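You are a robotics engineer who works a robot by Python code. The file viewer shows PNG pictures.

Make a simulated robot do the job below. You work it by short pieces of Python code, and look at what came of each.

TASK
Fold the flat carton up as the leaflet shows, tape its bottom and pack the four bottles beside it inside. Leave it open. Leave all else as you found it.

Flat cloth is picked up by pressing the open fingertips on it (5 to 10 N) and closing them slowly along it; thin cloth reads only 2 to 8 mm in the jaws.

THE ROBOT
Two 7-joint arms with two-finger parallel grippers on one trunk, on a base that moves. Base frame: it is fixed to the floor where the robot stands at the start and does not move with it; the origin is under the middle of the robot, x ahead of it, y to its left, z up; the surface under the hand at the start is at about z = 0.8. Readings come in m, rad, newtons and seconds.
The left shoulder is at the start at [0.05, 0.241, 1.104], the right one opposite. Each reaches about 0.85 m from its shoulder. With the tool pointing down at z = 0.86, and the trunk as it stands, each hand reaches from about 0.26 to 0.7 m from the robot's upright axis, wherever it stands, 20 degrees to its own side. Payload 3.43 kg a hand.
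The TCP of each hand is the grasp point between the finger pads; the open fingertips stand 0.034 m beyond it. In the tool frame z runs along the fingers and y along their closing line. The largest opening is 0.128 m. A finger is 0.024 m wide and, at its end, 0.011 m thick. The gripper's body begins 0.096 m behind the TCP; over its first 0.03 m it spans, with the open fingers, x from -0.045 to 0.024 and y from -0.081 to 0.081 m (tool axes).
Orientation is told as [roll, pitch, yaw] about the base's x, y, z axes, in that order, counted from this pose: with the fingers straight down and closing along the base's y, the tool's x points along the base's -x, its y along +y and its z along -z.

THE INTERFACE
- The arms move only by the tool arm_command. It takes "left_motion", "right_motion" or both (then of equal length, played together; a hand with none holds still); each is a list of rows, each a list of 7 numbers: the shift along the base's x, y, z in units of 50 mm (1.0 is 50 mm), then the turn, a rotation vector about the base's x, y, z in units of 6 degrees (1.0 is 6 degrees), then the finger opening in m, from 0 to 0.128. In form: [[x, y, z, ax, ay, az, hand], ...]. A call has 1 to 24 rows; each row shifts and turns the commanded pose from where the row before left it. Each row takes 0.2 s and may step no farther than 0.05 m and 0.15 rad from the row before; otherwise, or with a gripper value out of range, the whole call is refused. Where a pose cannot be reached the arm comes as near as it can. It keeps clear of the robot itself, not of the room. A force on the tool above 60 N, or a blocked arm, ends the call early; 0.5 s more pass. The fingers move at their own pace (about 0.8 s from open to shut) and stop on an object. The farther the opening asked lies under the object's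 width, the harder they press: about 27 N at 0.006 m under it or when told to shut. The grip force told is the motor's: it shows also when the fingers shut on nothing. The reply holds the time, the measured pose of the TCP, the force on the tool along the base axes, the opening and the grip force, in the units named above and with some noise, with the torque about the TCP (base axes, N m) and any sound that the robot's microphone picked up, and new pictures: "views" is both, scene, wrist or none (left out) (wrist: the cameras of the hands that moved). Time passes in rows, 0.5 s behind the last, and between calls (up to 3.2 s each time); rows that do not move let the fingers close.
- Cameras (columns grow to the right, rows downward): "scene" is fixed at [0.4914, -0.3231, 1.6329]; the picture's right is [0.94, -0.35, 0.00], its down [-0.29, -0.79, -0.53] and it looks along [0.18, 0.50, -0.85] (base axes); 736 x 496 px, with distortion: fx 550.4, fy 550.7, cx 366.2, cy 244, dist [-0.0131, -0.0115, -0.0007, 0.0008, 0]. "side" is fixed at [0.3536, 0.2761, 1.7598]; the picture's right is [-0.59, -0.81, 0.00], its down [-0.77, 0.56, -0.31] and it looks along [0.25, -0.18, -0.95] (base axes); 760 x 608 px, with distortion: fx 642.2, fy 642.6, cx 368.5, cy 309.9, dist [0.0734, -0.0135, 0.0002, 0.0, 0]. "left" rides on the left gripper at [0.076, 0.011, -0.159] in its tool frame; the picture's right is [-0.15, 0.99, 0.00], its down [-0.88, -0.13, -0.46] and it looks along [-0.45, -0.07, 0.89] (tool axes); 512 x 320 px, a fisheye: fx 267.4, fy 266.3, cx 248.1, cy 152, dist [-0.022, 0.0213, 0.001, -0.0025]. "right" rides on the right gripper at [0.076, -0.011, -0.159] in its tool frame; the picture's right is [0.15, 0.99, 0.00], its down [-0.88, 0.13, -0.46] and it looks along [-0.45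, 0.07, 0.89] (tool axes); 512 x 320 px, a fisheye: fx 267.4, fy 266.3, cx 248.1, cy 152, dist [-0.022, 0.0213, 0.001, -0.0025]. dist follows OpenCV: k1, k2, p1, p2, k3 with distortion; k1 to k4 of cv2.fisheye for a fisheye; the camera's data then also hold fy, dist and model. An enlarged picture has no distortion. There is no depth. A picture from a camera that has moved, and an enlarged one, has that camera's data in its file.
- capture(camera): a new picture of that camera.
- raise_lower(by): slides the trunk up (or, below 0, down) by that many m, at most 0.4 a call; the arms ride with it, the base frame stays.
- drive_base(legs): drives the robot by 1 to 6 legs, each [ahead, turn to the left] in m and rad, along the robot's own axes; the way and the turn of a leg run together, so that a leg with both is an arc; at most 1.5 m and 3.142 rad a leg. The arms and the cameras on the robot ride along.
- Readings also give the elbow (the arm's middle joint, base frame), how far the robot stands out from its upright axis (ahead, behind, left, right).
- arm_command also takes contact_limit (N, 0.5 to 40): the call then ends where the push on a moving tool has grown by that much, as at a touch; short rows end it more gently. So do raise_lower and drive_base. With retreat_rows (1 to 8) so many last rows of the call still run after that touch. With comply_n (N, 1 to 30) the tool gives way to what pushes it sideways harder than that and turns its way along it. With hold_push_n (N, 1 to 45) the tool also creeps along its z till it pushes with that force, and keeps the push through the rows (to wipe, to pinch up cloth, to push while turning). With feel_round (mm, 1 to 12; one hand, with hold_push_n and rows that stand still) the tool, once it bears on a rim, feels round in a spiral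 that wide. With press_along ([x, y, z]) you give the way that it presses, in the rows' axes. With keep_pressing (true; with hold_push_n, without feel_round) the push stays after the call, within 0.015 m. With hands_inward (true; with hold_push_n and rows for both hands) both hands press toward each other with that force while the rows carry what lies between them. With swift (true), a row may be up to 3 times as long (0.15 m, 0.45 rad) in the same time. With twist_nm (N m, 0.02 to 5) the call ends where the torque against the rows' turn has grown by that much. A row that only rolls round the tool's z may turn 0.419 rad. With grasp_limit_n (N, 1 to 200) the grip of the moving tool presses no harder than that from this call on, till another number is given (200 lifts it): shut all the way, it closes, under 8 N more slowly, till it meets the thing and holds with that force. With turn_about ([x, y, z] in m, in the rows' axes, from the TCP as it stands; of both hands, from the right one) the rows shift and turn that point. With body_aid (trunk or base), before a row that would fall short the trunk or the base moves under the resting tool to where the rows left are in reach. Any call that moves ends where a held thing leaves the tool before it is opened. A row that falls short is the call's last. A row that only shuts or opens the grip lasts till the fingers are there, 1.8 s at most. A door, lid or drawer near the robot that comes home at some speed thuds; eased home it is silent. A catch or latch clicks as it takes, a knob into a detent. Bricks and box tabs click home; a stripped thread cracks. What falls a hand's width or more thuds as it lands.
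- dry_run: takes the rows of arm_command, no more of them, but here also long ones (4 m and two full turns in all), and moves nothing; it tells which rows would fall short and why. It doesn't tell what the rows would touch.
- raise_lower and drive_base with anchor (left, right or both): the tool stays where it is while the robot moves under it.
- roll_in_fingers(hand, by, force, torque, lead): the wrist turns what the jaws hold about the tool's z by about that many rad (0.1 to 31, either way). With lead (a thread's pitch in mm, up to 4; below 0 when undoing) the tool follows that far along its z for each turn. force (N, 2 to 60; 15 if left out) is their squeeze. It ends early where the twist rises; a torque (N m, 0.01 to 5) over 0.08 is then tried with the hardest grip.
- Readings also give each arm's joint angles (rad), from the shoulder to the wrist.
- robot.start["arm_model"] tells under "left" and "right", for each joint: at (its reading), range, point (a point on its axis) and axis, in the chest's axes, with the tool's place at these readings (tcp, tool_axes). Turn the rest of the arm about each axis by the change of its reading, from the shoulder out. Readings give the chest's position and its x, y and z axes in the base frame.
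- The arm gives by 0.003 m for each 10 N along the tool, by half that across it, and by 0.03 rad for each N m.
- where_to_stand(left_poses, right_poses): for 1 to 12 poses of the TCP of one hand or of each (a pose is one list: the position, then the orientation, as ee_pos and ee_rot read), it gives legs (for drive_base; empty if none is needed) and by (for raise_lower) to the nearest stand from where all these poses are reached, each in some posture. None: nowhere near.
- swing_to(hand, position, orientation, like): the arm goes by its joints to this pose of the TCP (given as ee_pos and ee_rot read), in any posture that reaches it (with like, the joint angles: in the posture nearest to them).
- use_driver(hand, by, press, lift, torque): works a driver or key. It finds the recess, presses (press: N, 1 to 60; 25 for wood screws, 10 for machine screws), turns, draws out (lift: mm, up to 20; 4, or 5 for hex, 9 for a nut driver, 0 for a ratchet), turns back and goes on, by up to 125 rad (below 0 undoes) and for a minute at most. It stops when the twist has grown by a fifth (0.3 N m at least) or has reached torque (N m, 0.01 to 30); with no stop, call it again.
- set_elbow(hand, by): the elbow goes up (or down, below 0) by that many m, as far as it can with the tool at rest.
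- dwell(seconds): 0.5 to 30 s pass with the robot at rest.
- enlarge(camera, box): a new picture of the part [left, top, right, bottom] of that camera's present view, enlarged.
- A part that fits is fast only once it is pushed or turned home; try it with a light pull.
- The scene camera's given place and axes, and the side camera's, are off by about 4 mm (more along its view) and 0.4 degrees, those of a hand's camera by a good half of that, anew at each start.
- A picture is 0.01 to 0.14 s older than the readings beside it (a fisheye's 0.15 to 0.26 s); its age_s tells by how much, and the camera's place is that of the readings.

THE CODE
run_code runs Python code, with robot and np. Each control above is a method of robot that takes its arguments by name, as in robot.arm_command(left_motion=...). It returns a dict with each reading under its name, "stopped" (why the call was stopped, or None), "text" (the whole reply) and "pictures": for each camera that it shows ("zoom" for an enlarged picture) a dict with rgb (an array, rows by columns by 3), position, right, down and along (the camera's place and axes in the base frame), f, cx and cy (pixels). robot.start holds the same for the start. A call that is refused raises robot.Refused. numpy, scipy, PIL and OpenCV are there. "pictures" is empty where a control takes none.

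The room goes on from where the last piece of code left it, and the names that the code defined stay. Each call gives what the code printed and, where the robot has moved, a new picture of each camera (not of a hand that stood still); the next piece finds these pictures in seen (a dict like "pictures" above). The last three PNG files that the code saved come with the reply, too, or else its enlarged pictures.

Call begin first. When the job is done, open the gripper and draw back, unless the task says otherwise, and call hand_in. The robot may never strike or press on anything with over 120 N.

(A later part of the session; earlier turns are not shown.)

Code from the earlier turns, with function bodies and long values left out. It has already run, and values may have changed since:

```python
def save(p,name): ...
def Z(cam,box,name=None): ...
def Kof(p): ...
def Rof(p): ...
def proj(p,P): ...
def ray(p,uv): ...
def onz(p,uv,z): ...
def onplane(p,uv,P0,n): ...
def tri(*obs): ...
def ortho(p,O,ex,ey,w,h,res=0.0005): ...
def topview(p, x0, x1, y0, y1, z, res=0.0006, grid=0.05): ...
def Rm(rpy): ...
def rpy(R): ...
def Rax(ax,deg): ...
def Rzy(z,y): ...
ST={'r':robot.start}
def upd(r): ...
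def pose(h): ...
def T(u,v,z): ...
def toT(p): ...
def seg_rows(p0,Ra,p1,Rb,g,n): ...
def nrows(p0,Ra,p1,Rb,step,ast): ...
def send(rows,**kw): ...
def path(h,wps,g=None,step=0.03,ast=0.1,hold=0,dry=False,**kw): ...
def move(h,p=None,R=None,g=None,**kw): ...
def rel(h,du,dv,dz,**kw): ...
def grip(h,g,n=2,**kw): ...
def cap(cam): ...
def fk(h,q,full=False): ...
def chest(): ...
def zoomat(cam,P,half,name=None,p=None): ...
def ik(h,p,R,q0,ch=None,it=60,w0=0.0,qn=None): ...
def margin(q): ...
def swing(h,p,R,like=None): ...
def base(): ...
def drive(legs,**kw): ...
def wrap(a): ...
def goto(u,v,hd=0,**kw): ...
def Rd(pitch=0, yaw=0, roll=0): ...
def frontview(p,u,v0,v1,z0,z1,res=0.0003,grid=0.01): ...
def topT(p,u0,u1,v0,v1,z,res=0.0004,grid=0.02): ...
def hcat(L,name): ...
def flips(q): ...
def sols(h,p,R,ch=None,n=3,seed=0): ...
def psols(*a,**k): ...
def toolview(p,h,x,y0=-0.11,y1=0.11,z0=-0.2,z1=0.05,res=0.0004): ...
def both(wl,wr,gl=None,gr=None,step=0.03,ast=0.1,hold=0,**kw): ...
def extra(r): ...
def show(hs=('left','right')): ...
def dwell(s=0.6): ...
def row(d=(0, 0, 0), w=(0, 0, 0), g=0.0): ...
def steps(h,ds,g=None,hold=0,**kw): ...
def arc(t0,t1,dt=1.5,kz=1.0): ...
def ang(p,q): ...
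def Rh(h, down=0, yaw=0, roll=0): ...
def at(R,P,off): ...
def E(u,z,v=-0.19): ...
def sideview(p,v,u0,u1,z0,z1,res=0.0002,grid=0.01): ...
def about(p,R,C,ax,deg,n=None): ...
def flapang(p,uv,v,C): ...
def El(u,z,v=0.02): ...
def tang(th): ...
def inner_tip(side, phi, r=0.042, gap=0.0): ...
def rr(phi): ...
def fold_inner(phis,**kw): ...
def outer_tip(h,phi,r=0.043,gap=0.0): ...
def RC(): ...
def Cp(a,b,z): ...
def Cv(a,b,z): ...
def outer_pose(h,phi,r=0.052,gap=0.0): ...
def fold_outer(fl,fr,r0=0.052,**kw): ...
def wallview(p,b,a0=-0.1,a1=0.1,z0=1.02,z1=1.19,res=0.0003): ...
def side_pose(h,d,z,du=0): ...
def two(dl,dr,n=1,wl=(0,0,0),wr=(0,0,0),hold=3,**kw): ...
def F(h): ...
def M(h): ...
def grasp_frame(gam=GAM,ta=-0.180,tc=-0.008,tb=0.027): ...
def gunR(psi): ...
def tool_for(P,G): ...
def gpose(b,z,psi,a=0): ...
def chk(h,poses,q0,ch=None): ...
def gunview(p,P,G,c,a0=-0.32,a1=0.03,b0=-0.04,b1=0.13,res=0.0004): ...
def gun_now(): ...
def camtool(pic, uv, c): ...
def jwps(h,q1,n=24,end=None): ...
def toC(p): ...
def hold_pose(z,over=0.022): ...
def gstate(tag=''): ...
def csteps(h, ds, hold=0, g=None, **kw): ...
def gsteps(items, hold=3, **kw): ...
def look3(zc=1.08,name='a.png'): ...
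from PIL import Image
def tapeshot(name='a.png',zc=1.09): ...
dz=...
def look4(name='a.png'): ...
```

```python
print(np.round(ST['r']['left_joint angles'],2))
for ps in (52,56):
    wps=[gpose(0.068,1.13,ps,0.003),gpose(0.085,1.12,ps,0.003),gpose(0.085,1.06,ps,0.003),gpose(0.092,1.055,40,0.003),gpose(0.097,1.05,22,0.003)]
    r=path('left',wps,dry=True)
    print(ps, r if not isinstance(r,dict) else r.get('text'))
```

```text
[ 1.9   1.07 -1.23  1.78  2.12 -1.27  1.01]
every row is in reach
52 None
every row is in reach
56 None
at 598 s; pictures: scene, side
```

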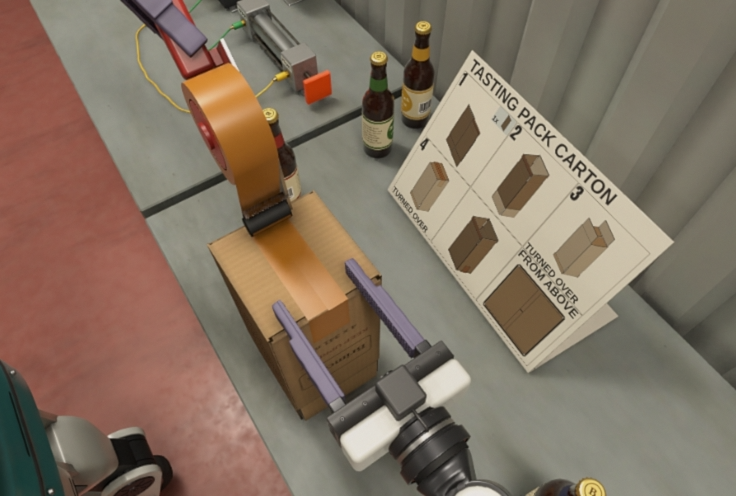

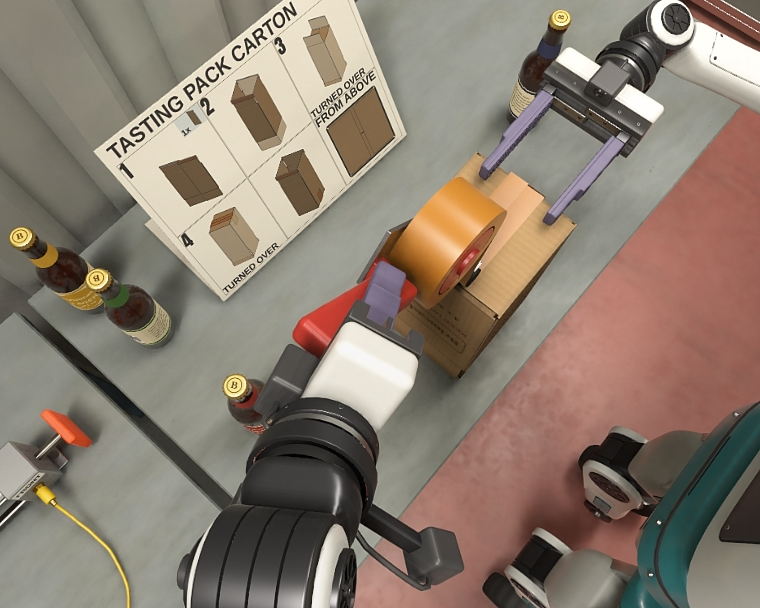

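```python
for d in [(0,0.004,-0.0002,2),(0,0.004,-0.0002,2),(0,0.003,-0.0002,2),(0,0.003,-0.0002,0.5),(0,0.0025,-0.001,0)]:
    gsteps([d],hold=3); P,psi,f=gstate()
    if np.linalg.norm(f[1:])>10: break
look4('t2.png')
```

```text
| heard: rip
 roller [0.0042 0.0601 1.1314] psi 49.9 tilt 0.2 F [0.8 0.1 5.2] M [-0.4  -0.02  0.07] w 0.0219 | R [ 0.7 -0.2 11.3] [-0.0008 -0.0806  1.1278]
 roller [0.0031 0.0651 1.1321] psi 52.1 tilt 0.1 F [ 0.4 -0.4  4.8] M [-0.65  0.05  0.02] w 0.0219 | R [-0.1  0.5 11.2] [-0.0008 -0.0806  1.1278]
 roller [0.0047 0.0663 1.1321] psi 54.1 tilt 0.3 F [0.4 0.4 7. ] M [-0.71  0.08  0.03] w 0.0219 | R [ 0.   1.  10.9] [-0.0008 -0.0806  1.1279]
 roller [0.0023 0.0699 1.1321] psi 54.5 tilt -0.2 F [0.  0.1 6.6] M [-0.66  0.13  0.02] w 0.0219 | R [ 0.7  1.  10.6] [-0.0008 -0.0806  1.1278]
 roller [0.0023 0.08   1.1252] psi 53.1 tilt -0.3 F [-1.1  3.6  5.8] M [ 0.07  0.11 -0.03] w 0.0219 | R [ 0.4 -0.9 10.5] [-0.0006 -0.0807  1.1279]
at 602 s; pictures: scene, left, side, t2.png
```

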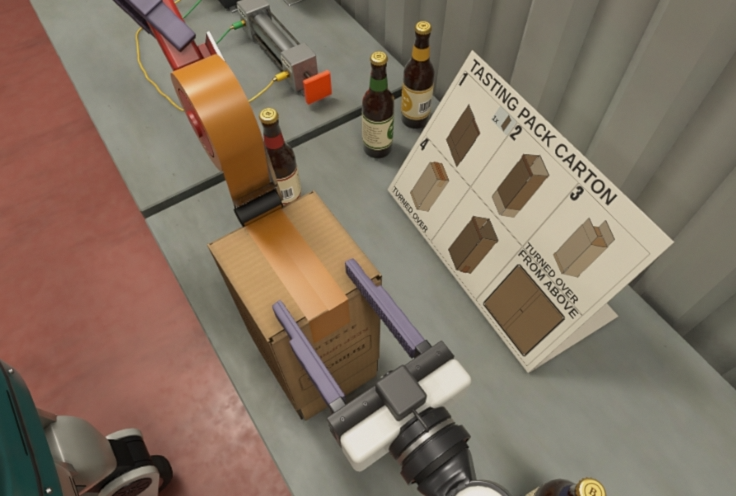

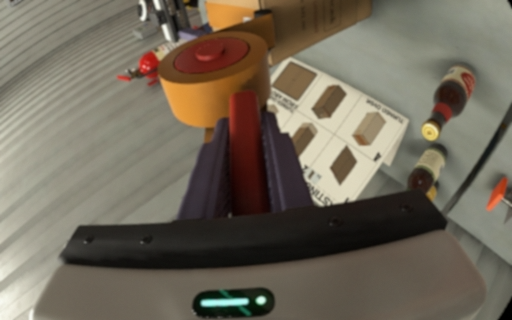

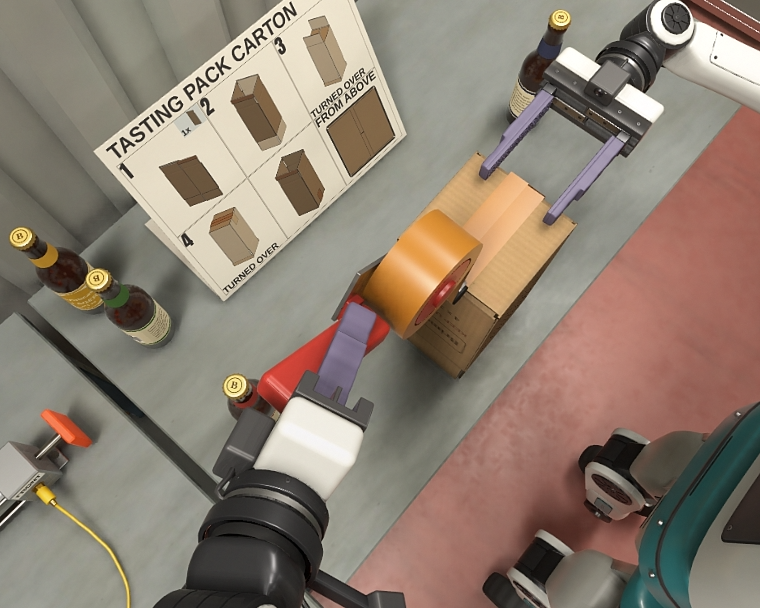

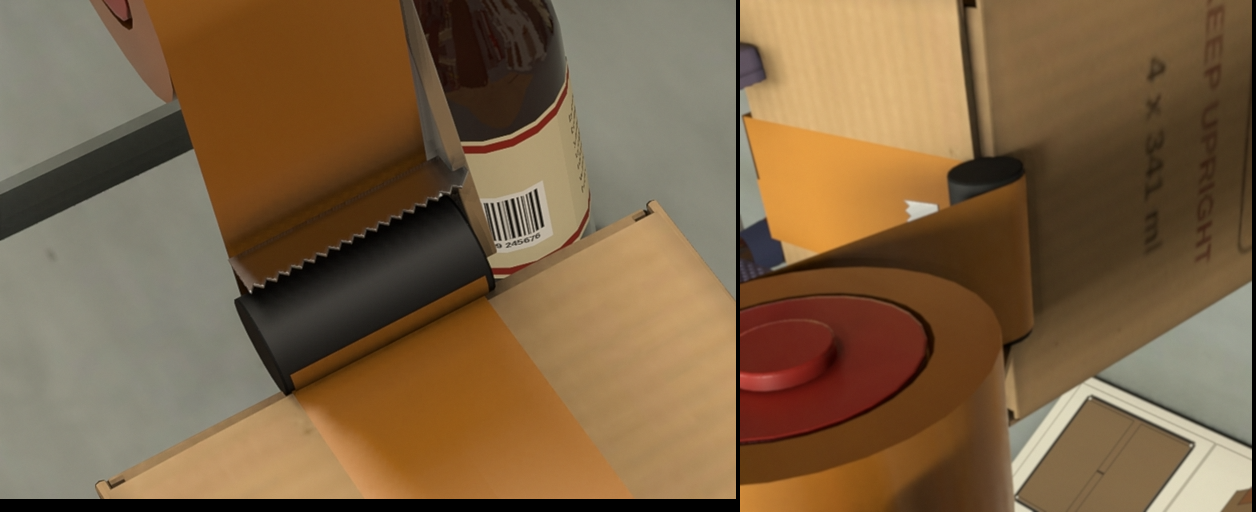

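```python
for d in [(0,0.002,-0.0012,0),(0,0.0015,-0.002,0),(0,0.0008,-0.003,0),(0,0.0003,-0.004,0),(0,0.0,-0.004,0)]:
    gsteps([d],hold=3); P,psi,f=gstate()
    if np.linalg.norm(f[1:])>9: break
look4('t3.png')
```

```text
roller [0.0014 0.0795 1.1253] psi 53.4 tilt -0.1 F [-0.5  2.7  5.4] M [-0.06  0.08 -0.02] w 0.0219 | R [-0.2 -0.1 10.3] [-0.0006 -0.0807  1.1279]
 roller [0.0023 0.0787 1.1256] psi 53.8 tilt -0.3 F [0.4 2.6 6.2] M [-0.18  0.08 -0.01] w 0.0219 | R [-0.7 -0.  11.5] [-0.0006 -0.0807  1.1279]
 roller [0.0021 0.0798 1.1248] psi 54.2 tilt -0.2 F [-0.9  3.   8.6] M [-0.36  0.09 -0.03] w 0.0219 | R [-0.2 -0.7 11.2] [-0.0007 -0.0807  1.1279]
at 605 s; pictures: scene, left, side, t3.png
```

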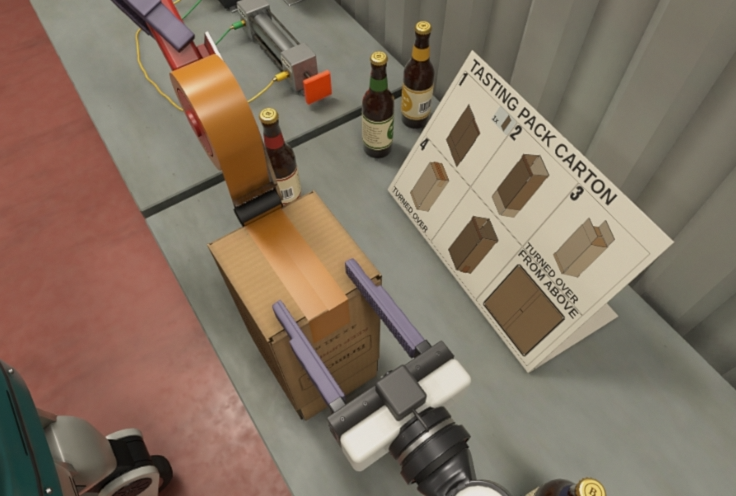

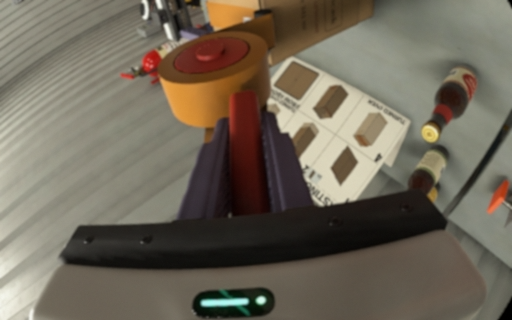

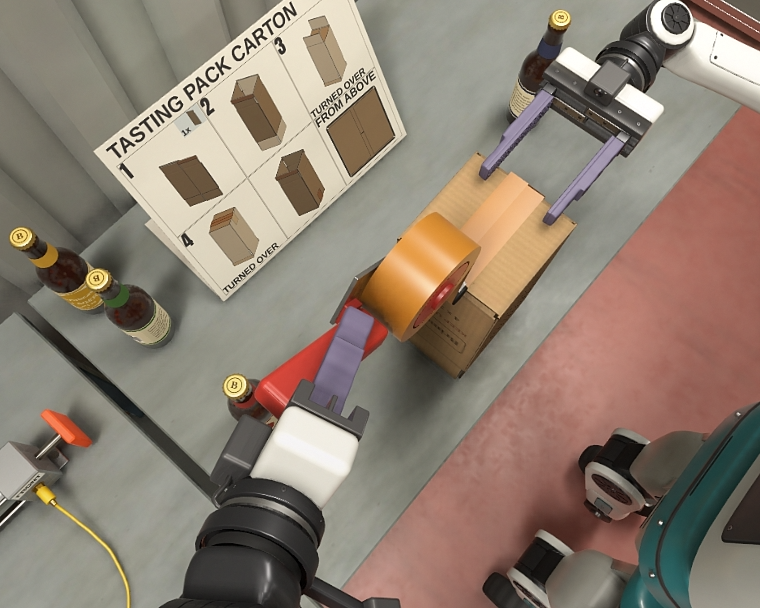

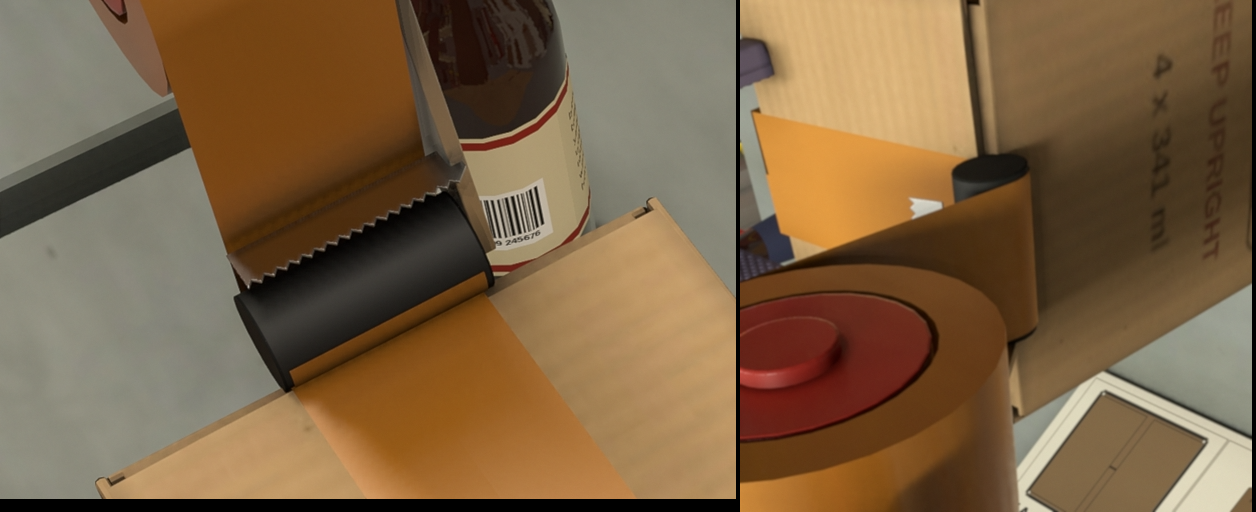

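```python
for k in range(5):
    gsteps([(0,0.0015,0.0007,0)],hold=3); P,psi,f=gstate()
    if P[2]<1.122: break
look4('t4.png')
```

```text
roller [0.0038 0.0855 1.1164] psi 52.2 tilt -0.1 F [-0.4  1.2  0.1] M [0.67 0.03 0.05] w 0.0219 | R [-0.1 -0.4 11.1] [-0.0003 -0.081   1.1279]
at 606 s; pictures: scene, left, side, t4.png
```

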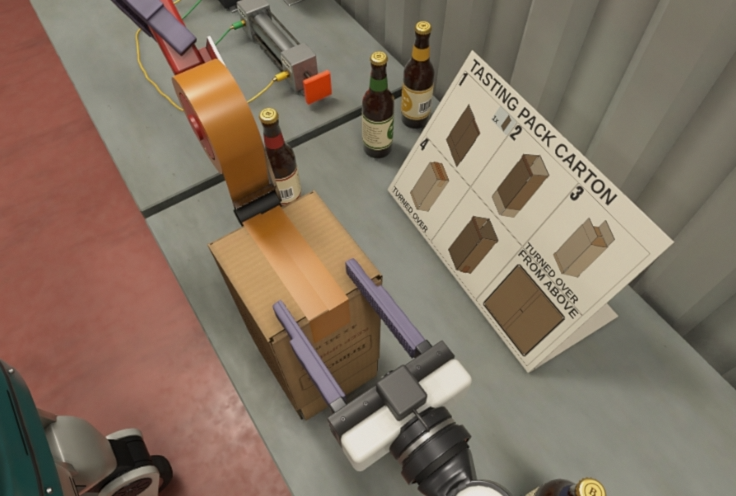

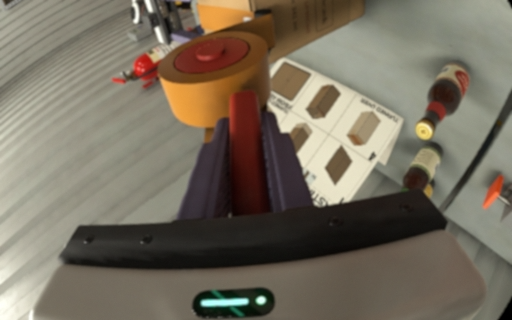

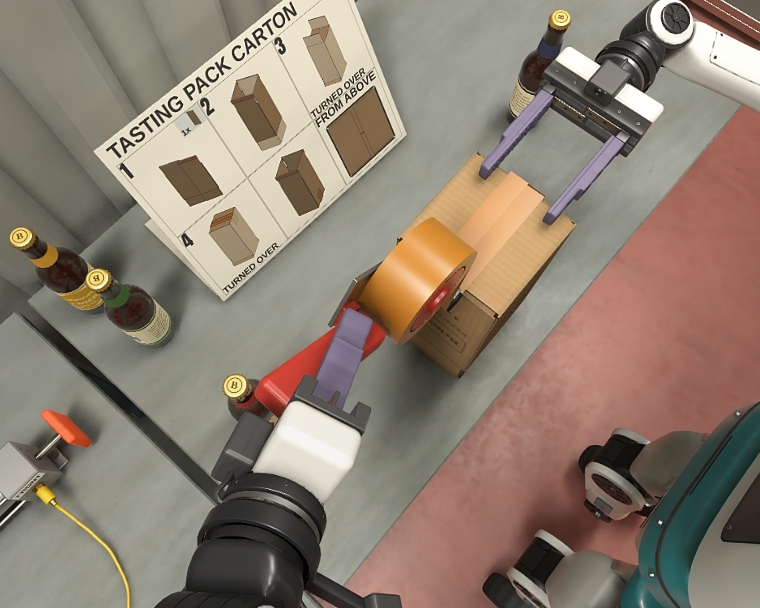

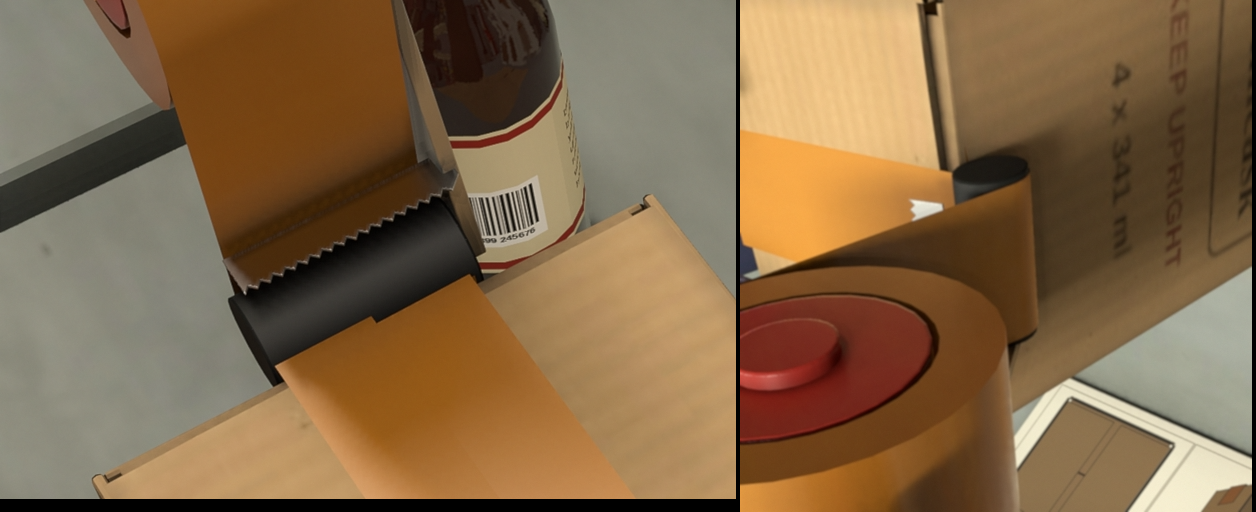

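```python
for k in range(5):
    gsteps([(0,-0.001,-0.0015,0.3)],hold=3); P,psi,f=gstate()
    if f[1]>4.5: break
look4('t5.png')
```

```text
roller [0.0038 0.0856 1.1165] psi 52.7 tilt -0.0 F [ 0.6  3.8 -0. ] M [0.78 0.   0.02] w 0.0219 | R [-0.3 -2.1 11.2] [ 0.0001 -0.0814  1.1281]
 roller [0.0044 0.0861 1.1137] psi 52.4 tilt 0.1 F [-0.   3.6  1. ] M [0.87 0.05 0.06] w 0.0219 | R [-0.7 -2.2 11.6] [ 0.0002 -0.0816  1.1281]
  | heard: rip
 roller [0.0051 0.0857 1.1107] psi 52.6 tilt 0.2 F [ 0.2  3.9 -0. ] M [0.93 0.03 0.09] w 0.0219 | R [-0.9 -2.8 11.3] [ 0.0001 -0.0818  1.1281]
 roller [0.0051 0.0849 1.1089] psi 52.7 tilt 0.1 F [0.  4.6 0.1] M [1.04 0.04 0.06] w 0.0219 | R [-0.6 -3.9 11.2] [ 0.0011 -0.0829  1.1292]
at 610 s; pictures: scene, left, side, t5.png
```

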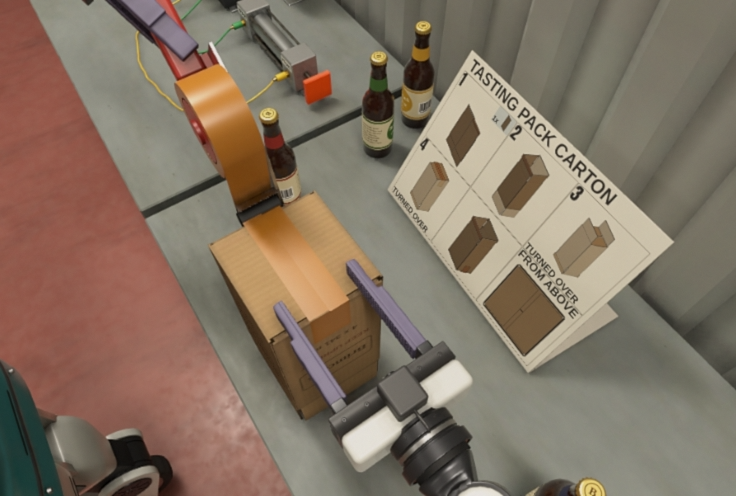

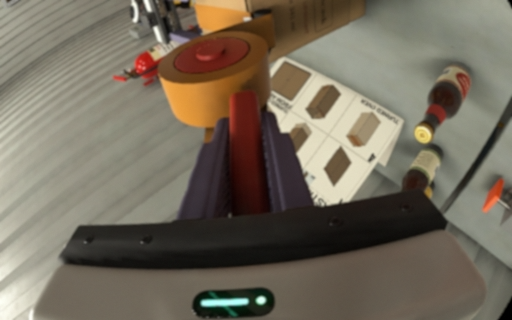

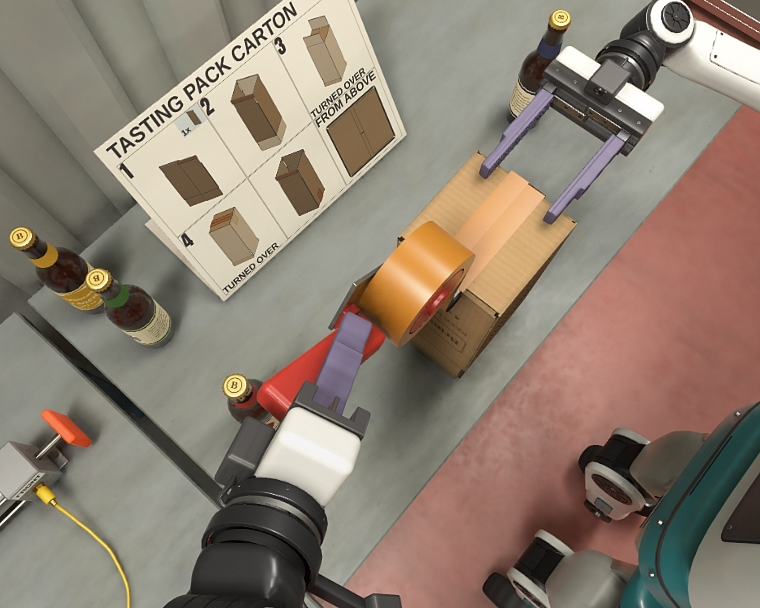

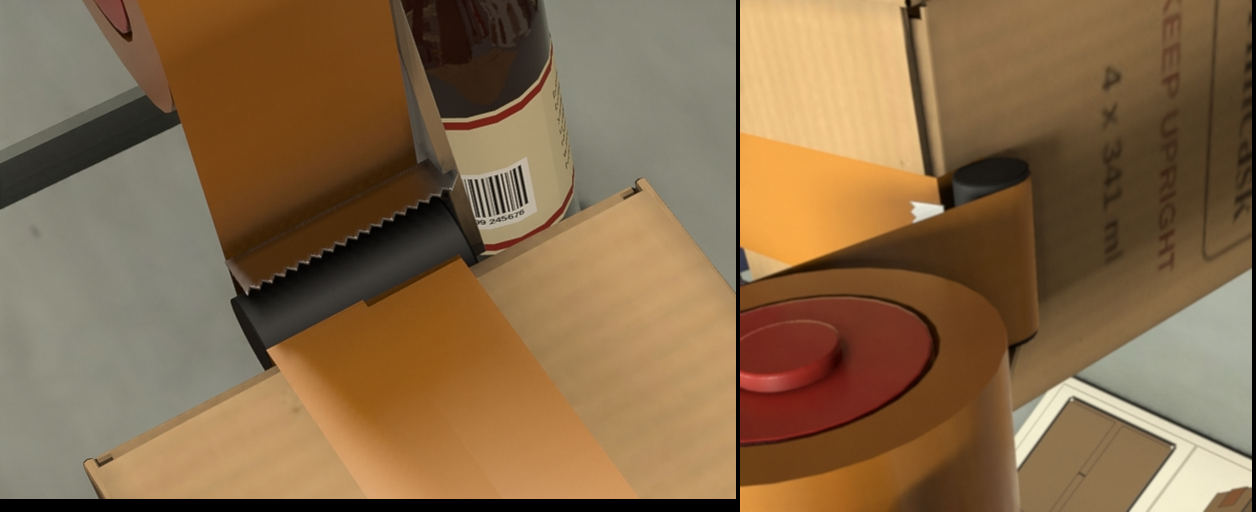

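```python
db=0
for k in range(5):
    gsteps([(0,db/3,-0.003,0)]*3,hold=3); P,psi,f=gstate()
    Mu=M('left')[0]
    db=float(np.clip((Mu-1.04)*0.005,-0.001,0.001))
    if np.linalg.norm(f[1:])>8 or Mu<0.7: break
look4('t6.png')
```

```text
| heard: rip
 roller [0.0042 0.0854 1.1008] psi 52.9 tilt 0.2 F [-0.2  5.1  0.7] M [0.98 0.01 0.05] w 0.0219 | R [ 0.2 -3.7 11.7] [ 0.0011 -0.0828  1.1292]
 roller [0.0044 0.0848 1.0924] psi 52.7 tilt 0.1 F [0.4 4.9 0.7] M [1.07 0.03 0.01] w 0.0219 | R [-0.3 -3.3 12.2] [ 0.0011 -0.0829  1.1292]
 roller [0.0043 0.085  1.0817] psi 52.8 tilt 0.1 F [0.2 4.6 0.6] M [1.03 0.02 0.03] w 0.0219 | R [-0.3 -3.7 11.1] [ 0.0011 -0.0828  1.1292]
  | heard: rip
 roller [0.0056 0.0855 1.0737] psi 52.8 tilt 0.2 F [0.5 5.4 0.4] M [1.09 0.   0.06] w 0.0219 | R [-0.6 -3.7 11.6] [ 0.0011 -0.0827  1.1292]
 roller [0.0046 0.0852 1.0646] psi 52.9 tilt 0.2 F [-0.4  4.   0.5] M [1.05 0.03 0.08] w 0.0219 | R [ 0.5 -2.7 11.5] [ 0.0011 -0.0827  1.1292]
at 616 s; pictures: scene, left, side, t6.png
```

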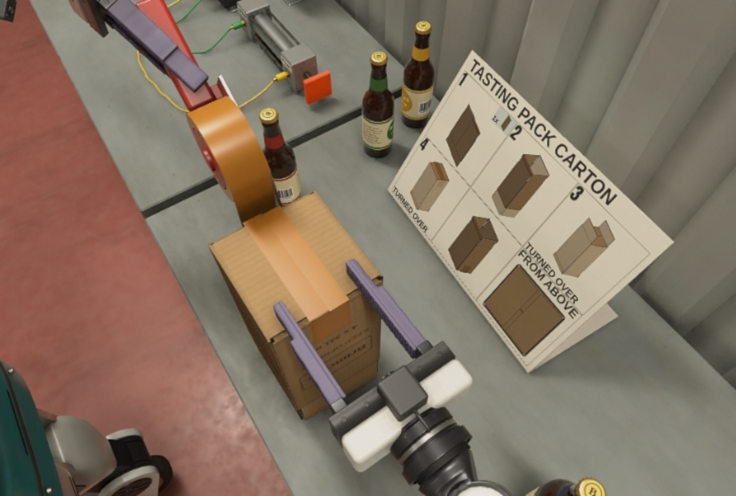

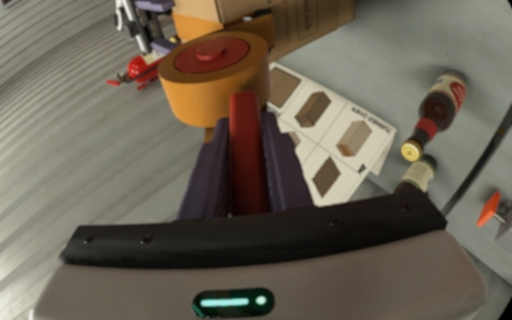

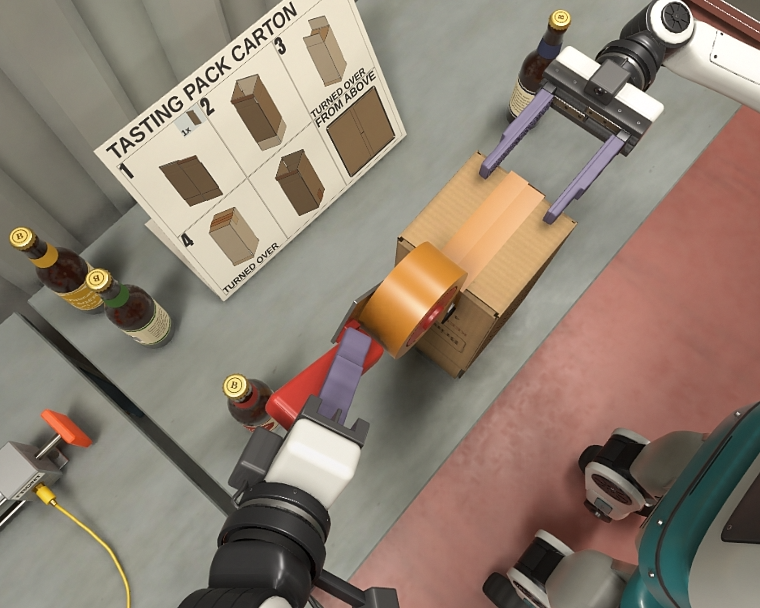

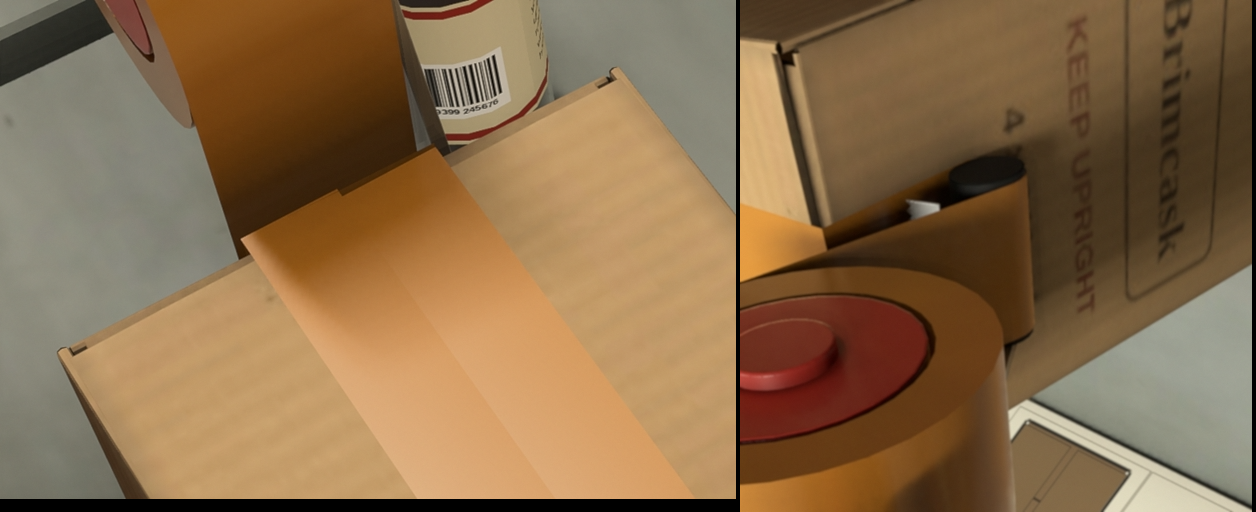

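```python
gsteps([(0,0.0012,0,0)]*3,hold=3); gstate()
gsteps([(0,0,-0.003,0)]*6,hold=3); gstate()
for k in range(4):
    r=gsteps([(0,0.0,0,-1.5)]*2,hold=3); P,psi,f=gstate()
    if r.get('heard') or np.linalg.norm(f[1:])>5: break
look4('t7.png')
```

```text
roller [0.0036 0.0854 1.0656] psi 53.4 tilt 0.1 F [ 0.8  2.6 -0.2] M [ 0.74 -0.01  0.01] w 0.0219 | R [ 0.1 -0.9 11.2] [ 0.0008 -0.0804  1.1277]
 roller [0.0026 0.0867 1.0465] psi 53.4 tilt 0.1 F [ 0.3  2.3 -0.3] M [0.72 0.03 0.04] w 0.0219 | R [ 0.4 -0.5 11.3] [ 0.0007 -0.0802  1.1277]
 roller [0.0059 0.0848 1.047 ] psi 50.6 tilt 0.4 F [-0.1  2.  -0.8] M [ 0.72 -0.04 -0.01] w 0.0219 | R [ 0.3 -0.6 11.7] [ 0.0007 -0.0802  1.1277]
 roller [0.0036 0.0863 1.0484] psi 47.4 tilt 0.2 F [ 0.   1.7 -0.2] M [ 0.64 -0.02  0.05] w 0.0219 | R [-0.3 -0.3 11.7] [ 0.0008 -0.08    1.1277]
 roller [0.0041 0.0853 1.048 ] psi 44.6 tilt 0.3 F [-0.8  1.5  0.5] M [0.7  0.04 0.06] w 0.0219 | R [-0.4 -0.6 11.5] [ 0.0006 -0.0802  1.1276]
 roller [0.0039 0.0852 1.0494] psi 41.7 tilt 0.0 F [-1.1  3.4  0.8] M [ 0.63  0.05 -0.01] w 0.0219 | R [ 1.5 -1.6 11.1] [ 0.0006 -0.0808  1.1277]
at 624 s; pictures: scene, left, side, t7.png
```

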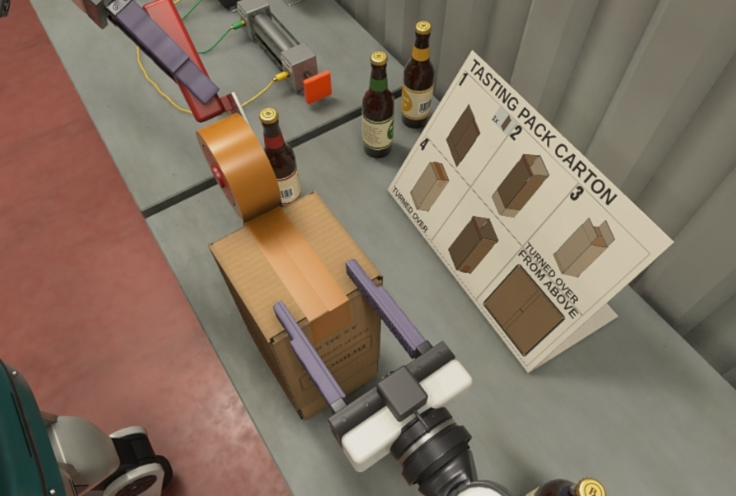

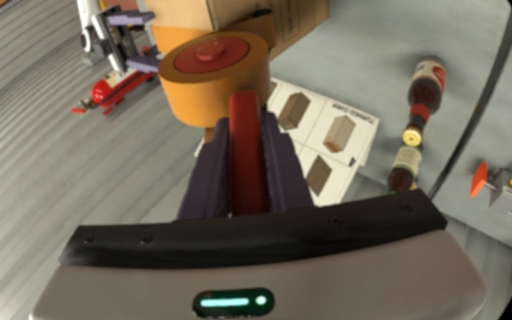

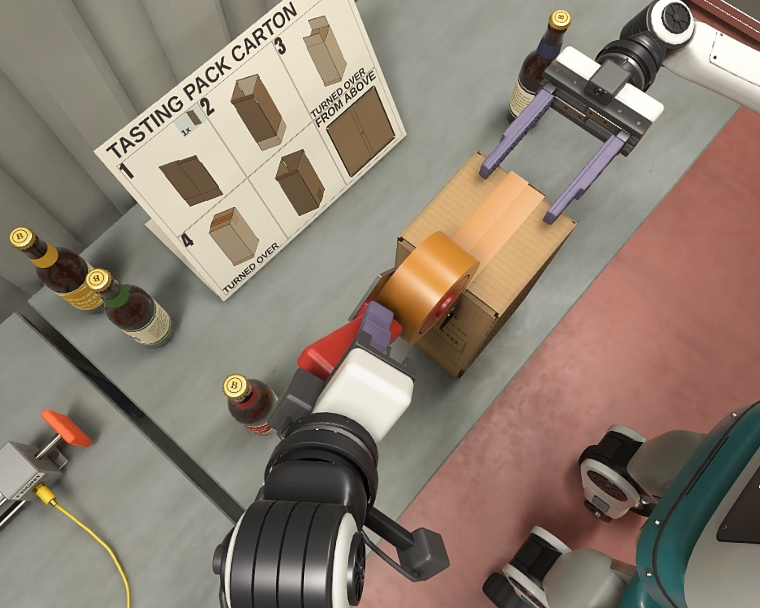

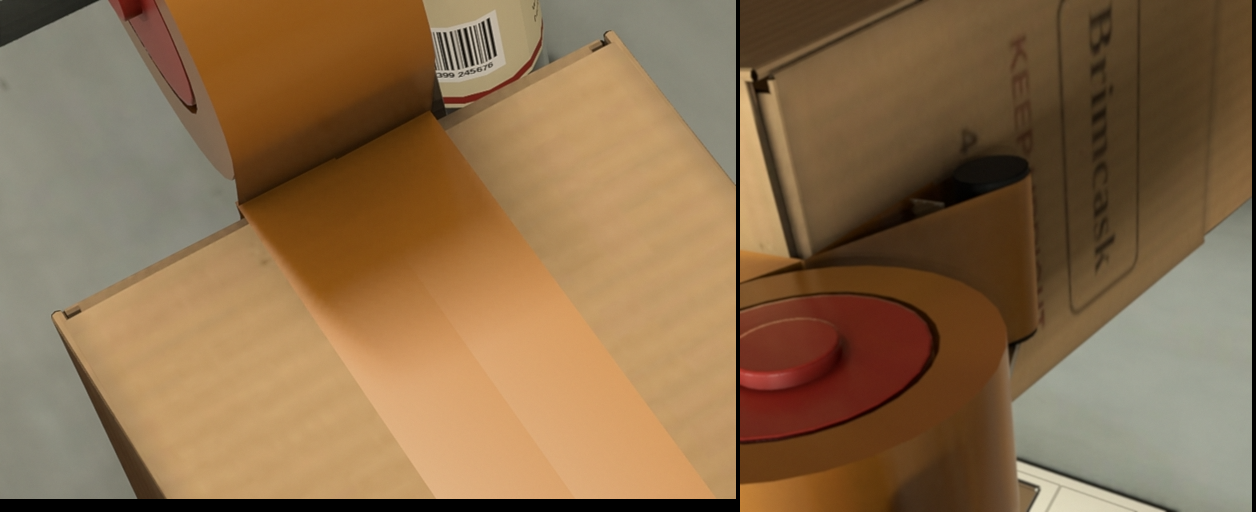

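```python
for k in range(5):
    r=gsteps([(0,0.0006,0,-1.5)]*2,hold=3); P,psi,f=gstate()
    if r.get('heard') or np.linalg.norm(f[1:])>6: break
look4('t8.png')
```

```text
roller [0.004  0.0884 1.0511] psi 38.3 tilt 0.1 F [-0.8  6.9  3.8] M [ 0.78  0.11 -0.13] w 0.0219 | R [ 0.1 -4.4 11.4] [ 0.0017 -0.0825  1.1283]
at 625 s; pictures: scene, left, side, t8.png
```

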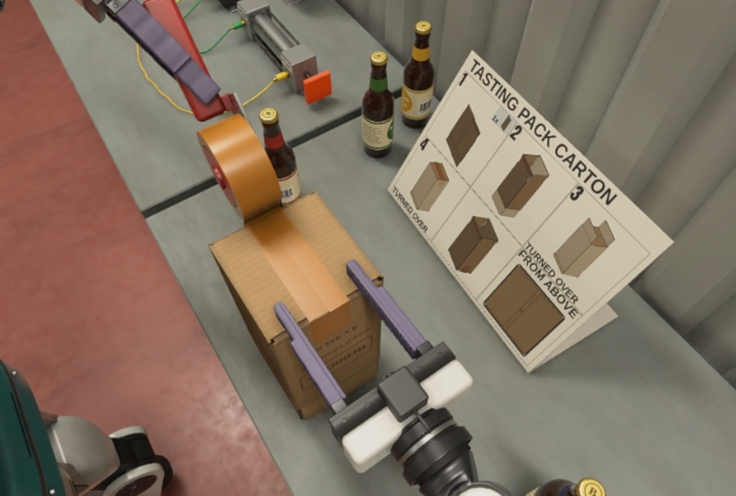

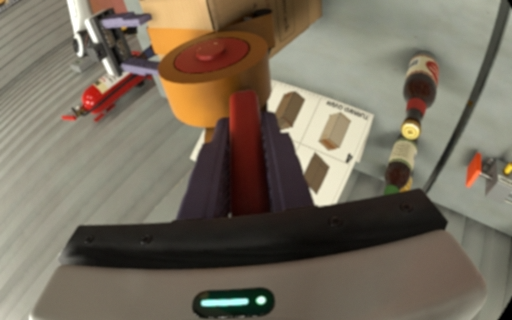

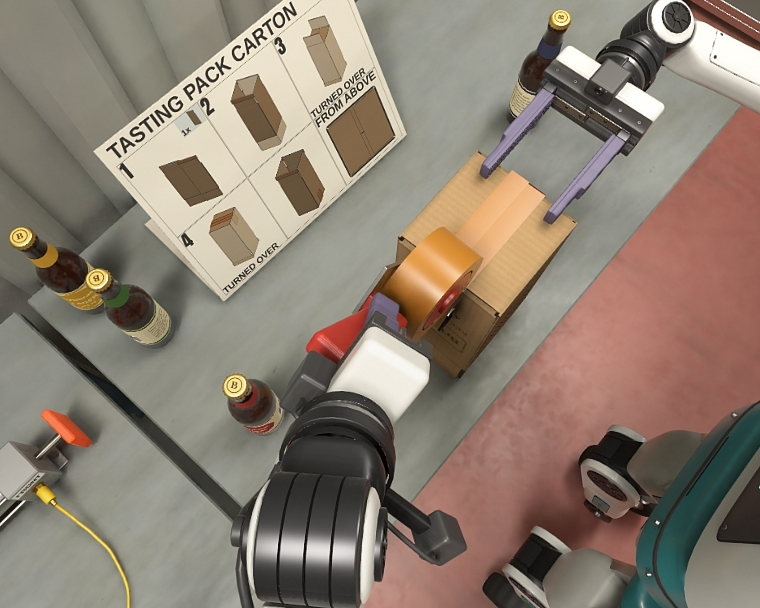

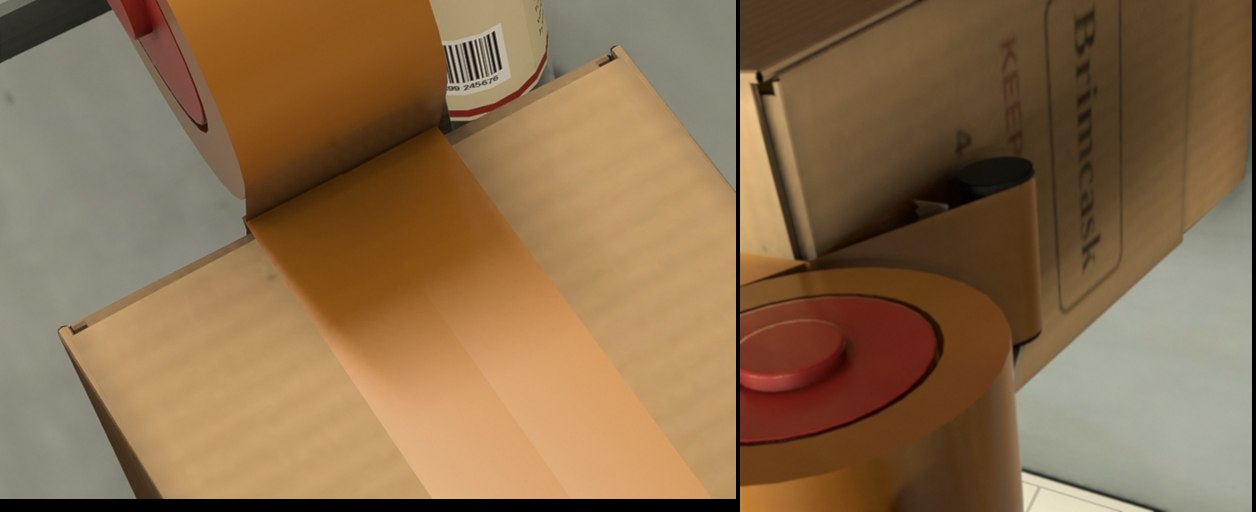

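```python
gsteps([(0,0.001,0.0007,0)]*2,hold=3); gstate()
from PIL import ImageDraw
def overlay(m):
    P,G=gun_now(); im=Image.fromarray(m['rgb']); d=ImageDraw.Draw(im)
    side=G[:,2]*np.sign(G[:,2]@Cv(1,0,0))
    def pts(L,col):
        q=[tuple(proj(m,x)) for x in L]; d.line(q,fill=col,width=1)
    th=np.linspace(0,2*np.pi,60)
    pts([P+G@np.array([-0.106+0.054*np.cos(t),0.057+0.054*np.sin(t),0])-0.024*side for t in th],(0,255,0))
    pts([P+G@np.array([0.012*np.cos(t),0.012*np.sin(t),0])-0.027*side for t in th],(0,255,255))
    B=P+G@np.array([-0.012,0.026,0]); pts([B-0.028*side,B+0.028*side],(255,255,0))
    pts([Cp(-0.07,0.074,1.1145),Cp(0.07,0.074,1.1145)],(255,0,255))
    pts([Cp(-0.022,0.074,1.1145),Cp(-0.022,0.074,1.04)],(255,0,255))
    return im
P,G=gun_now(); C=P+G@np.array([-0.07,0.04,0])
m5=zoomat('scene',C,80); m6=zoomat('left',C,75); m7=zoomat('side',C,80)
hcat([overlay(m5),overlay(m6)],'t9.png'); overlay(m7).save('t10.png')
```

```text
roller [0.0044 0.0888 1.051 ] psi 38.3 tilt 0.1 F [-0.   5.3  2.8] M [ 0.71  0.13 -0.09] w 0.0219 | R [ 0.6 -3.6 11.1] [ 0.0018 -0.0822  1.1283]
Traceback (most recent call last):
  File "code109", line 17, in <module>
    hcat([overlay(m5),overlay(m6)],'t9.png'); overlay(m7).save('t10.png')
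          ~~~~~~~^^^^
  File "code109", line 9, in overlay
    pts([P+G@np.array([-0.106+0.054*np.cos(t),0.057+0.054*np.sin(t),0])-0.024*side for t in th],(0,255,0))
    ~~~^^^^^^^^^^^^^^^^^^^^^^^^^^^^^^^^^^^^^^^^^^^^^^^^^^^^^^^^^^^^^^^^^^^^^^^^^^^^^^^^^^^^^^^^^^^^^^^^^^^
  File "code109", line 7, in pts
    q=[tuple(proj(m,x)) for x in L]; d.line(q,fill=col,width=1)
                                     ~~~~~~^^^^^^^^^^^^^^^^^^^^
ValueError: incorrect coordinate type
at 626 s; pictures: scene, side, 712_zoom.png, 714_zoom.png, 716_zoom.png
```

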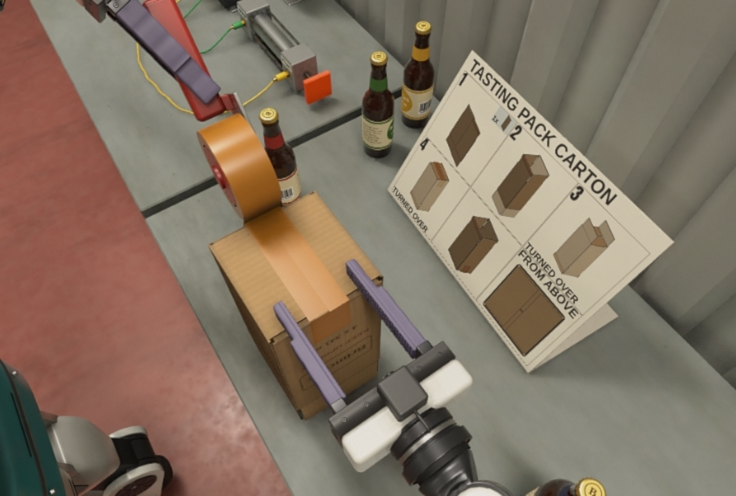

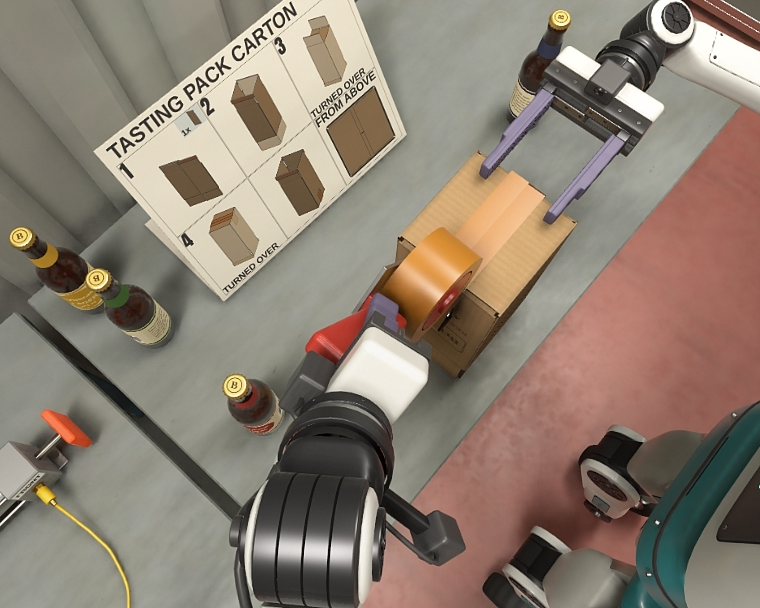

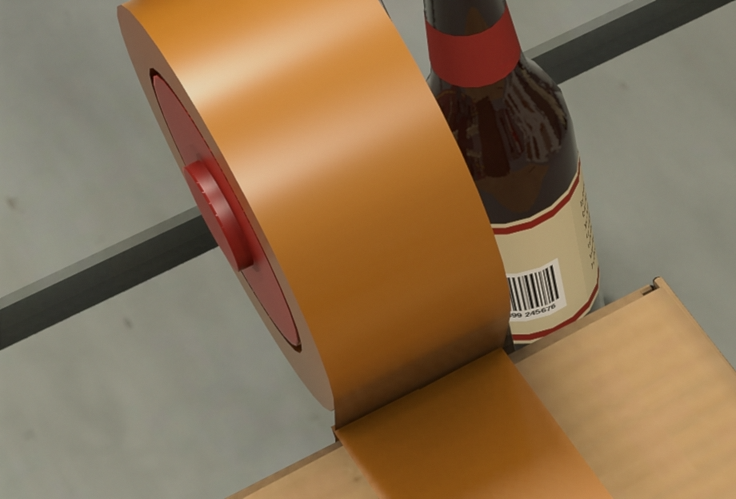

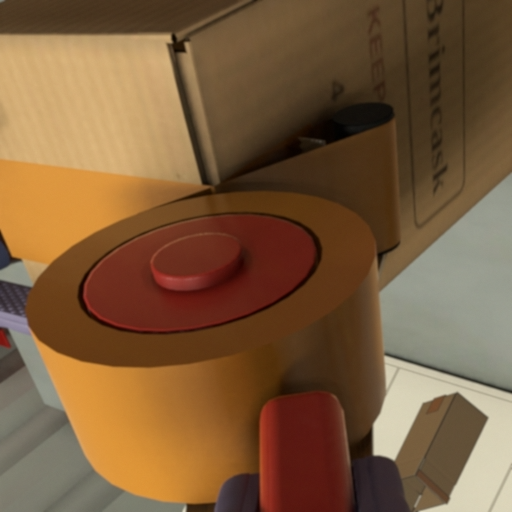

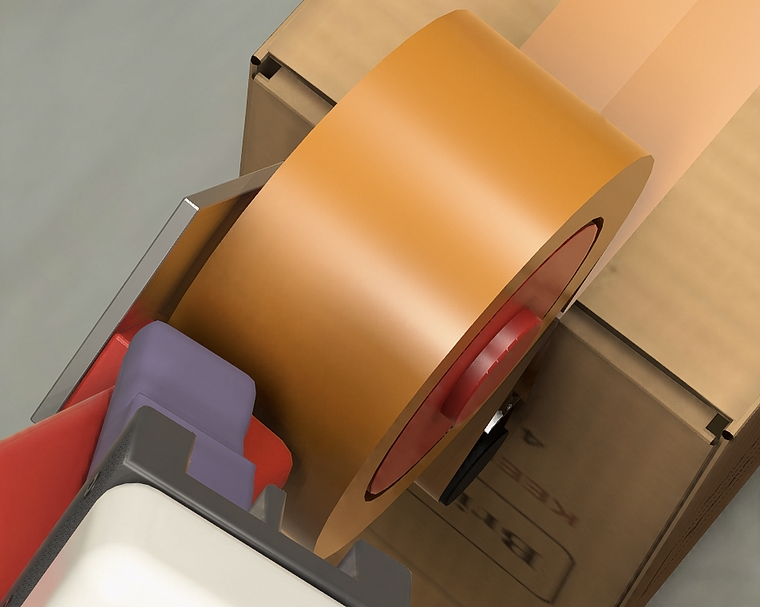

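```python
def overlay(m):
    P,G=gun_now(); im=Image.fromarray(m['rgb']); d=ImageDraw.Draw(im)
    side=G[:,2]*np.sign(G[:,2]@Cv(1,0,0))
    def pts(L,col):
        q=[tuple(float(c) for c in np.ravel(proj(m,x))[:2]) for x in L]; d.line(q,fill=col,width=1)
    th=np.linspace(0,2*np.pi,60)
    pts([P+G@np.array([-0.106+0.054*np.cos(t),0.057+0.054*np.sin(t),0])-0.024*side for t in th],(0,255,0))
    pts([P+G@np.array([0.012*np.cos(t),0.012*np.sin(t),0])-0.027*side for t in th],(0,255,255))
    B=P+G@np.array([-0.012,0.026,0]); pts([B-0.028*side,B+0.028*side],(255,255,0))
    pts([Cp(-0.07,0.074,1.1145),Cp(0.07,0.074,1.1145)],(255,0,255))
    pts([Cp(-0.022,0.074,1.1145),Cp(-0.022,0.074,1.04)],(255,0,255))
    return im
hcat([overlay(m5),overlay(m6)],'t9.png'); overlay(m7).save('t10.png')
m8=zoomat('side',Cp(-0.025,0.078,1.075),28); Image.fromarray(np.clip((m8['rgb']/255.)**0.7*300,0,255).astype(np.uint8)).save('t11.png')
```

```text
at 626 s; pictures: t9.png, t10.png, t11.png
```

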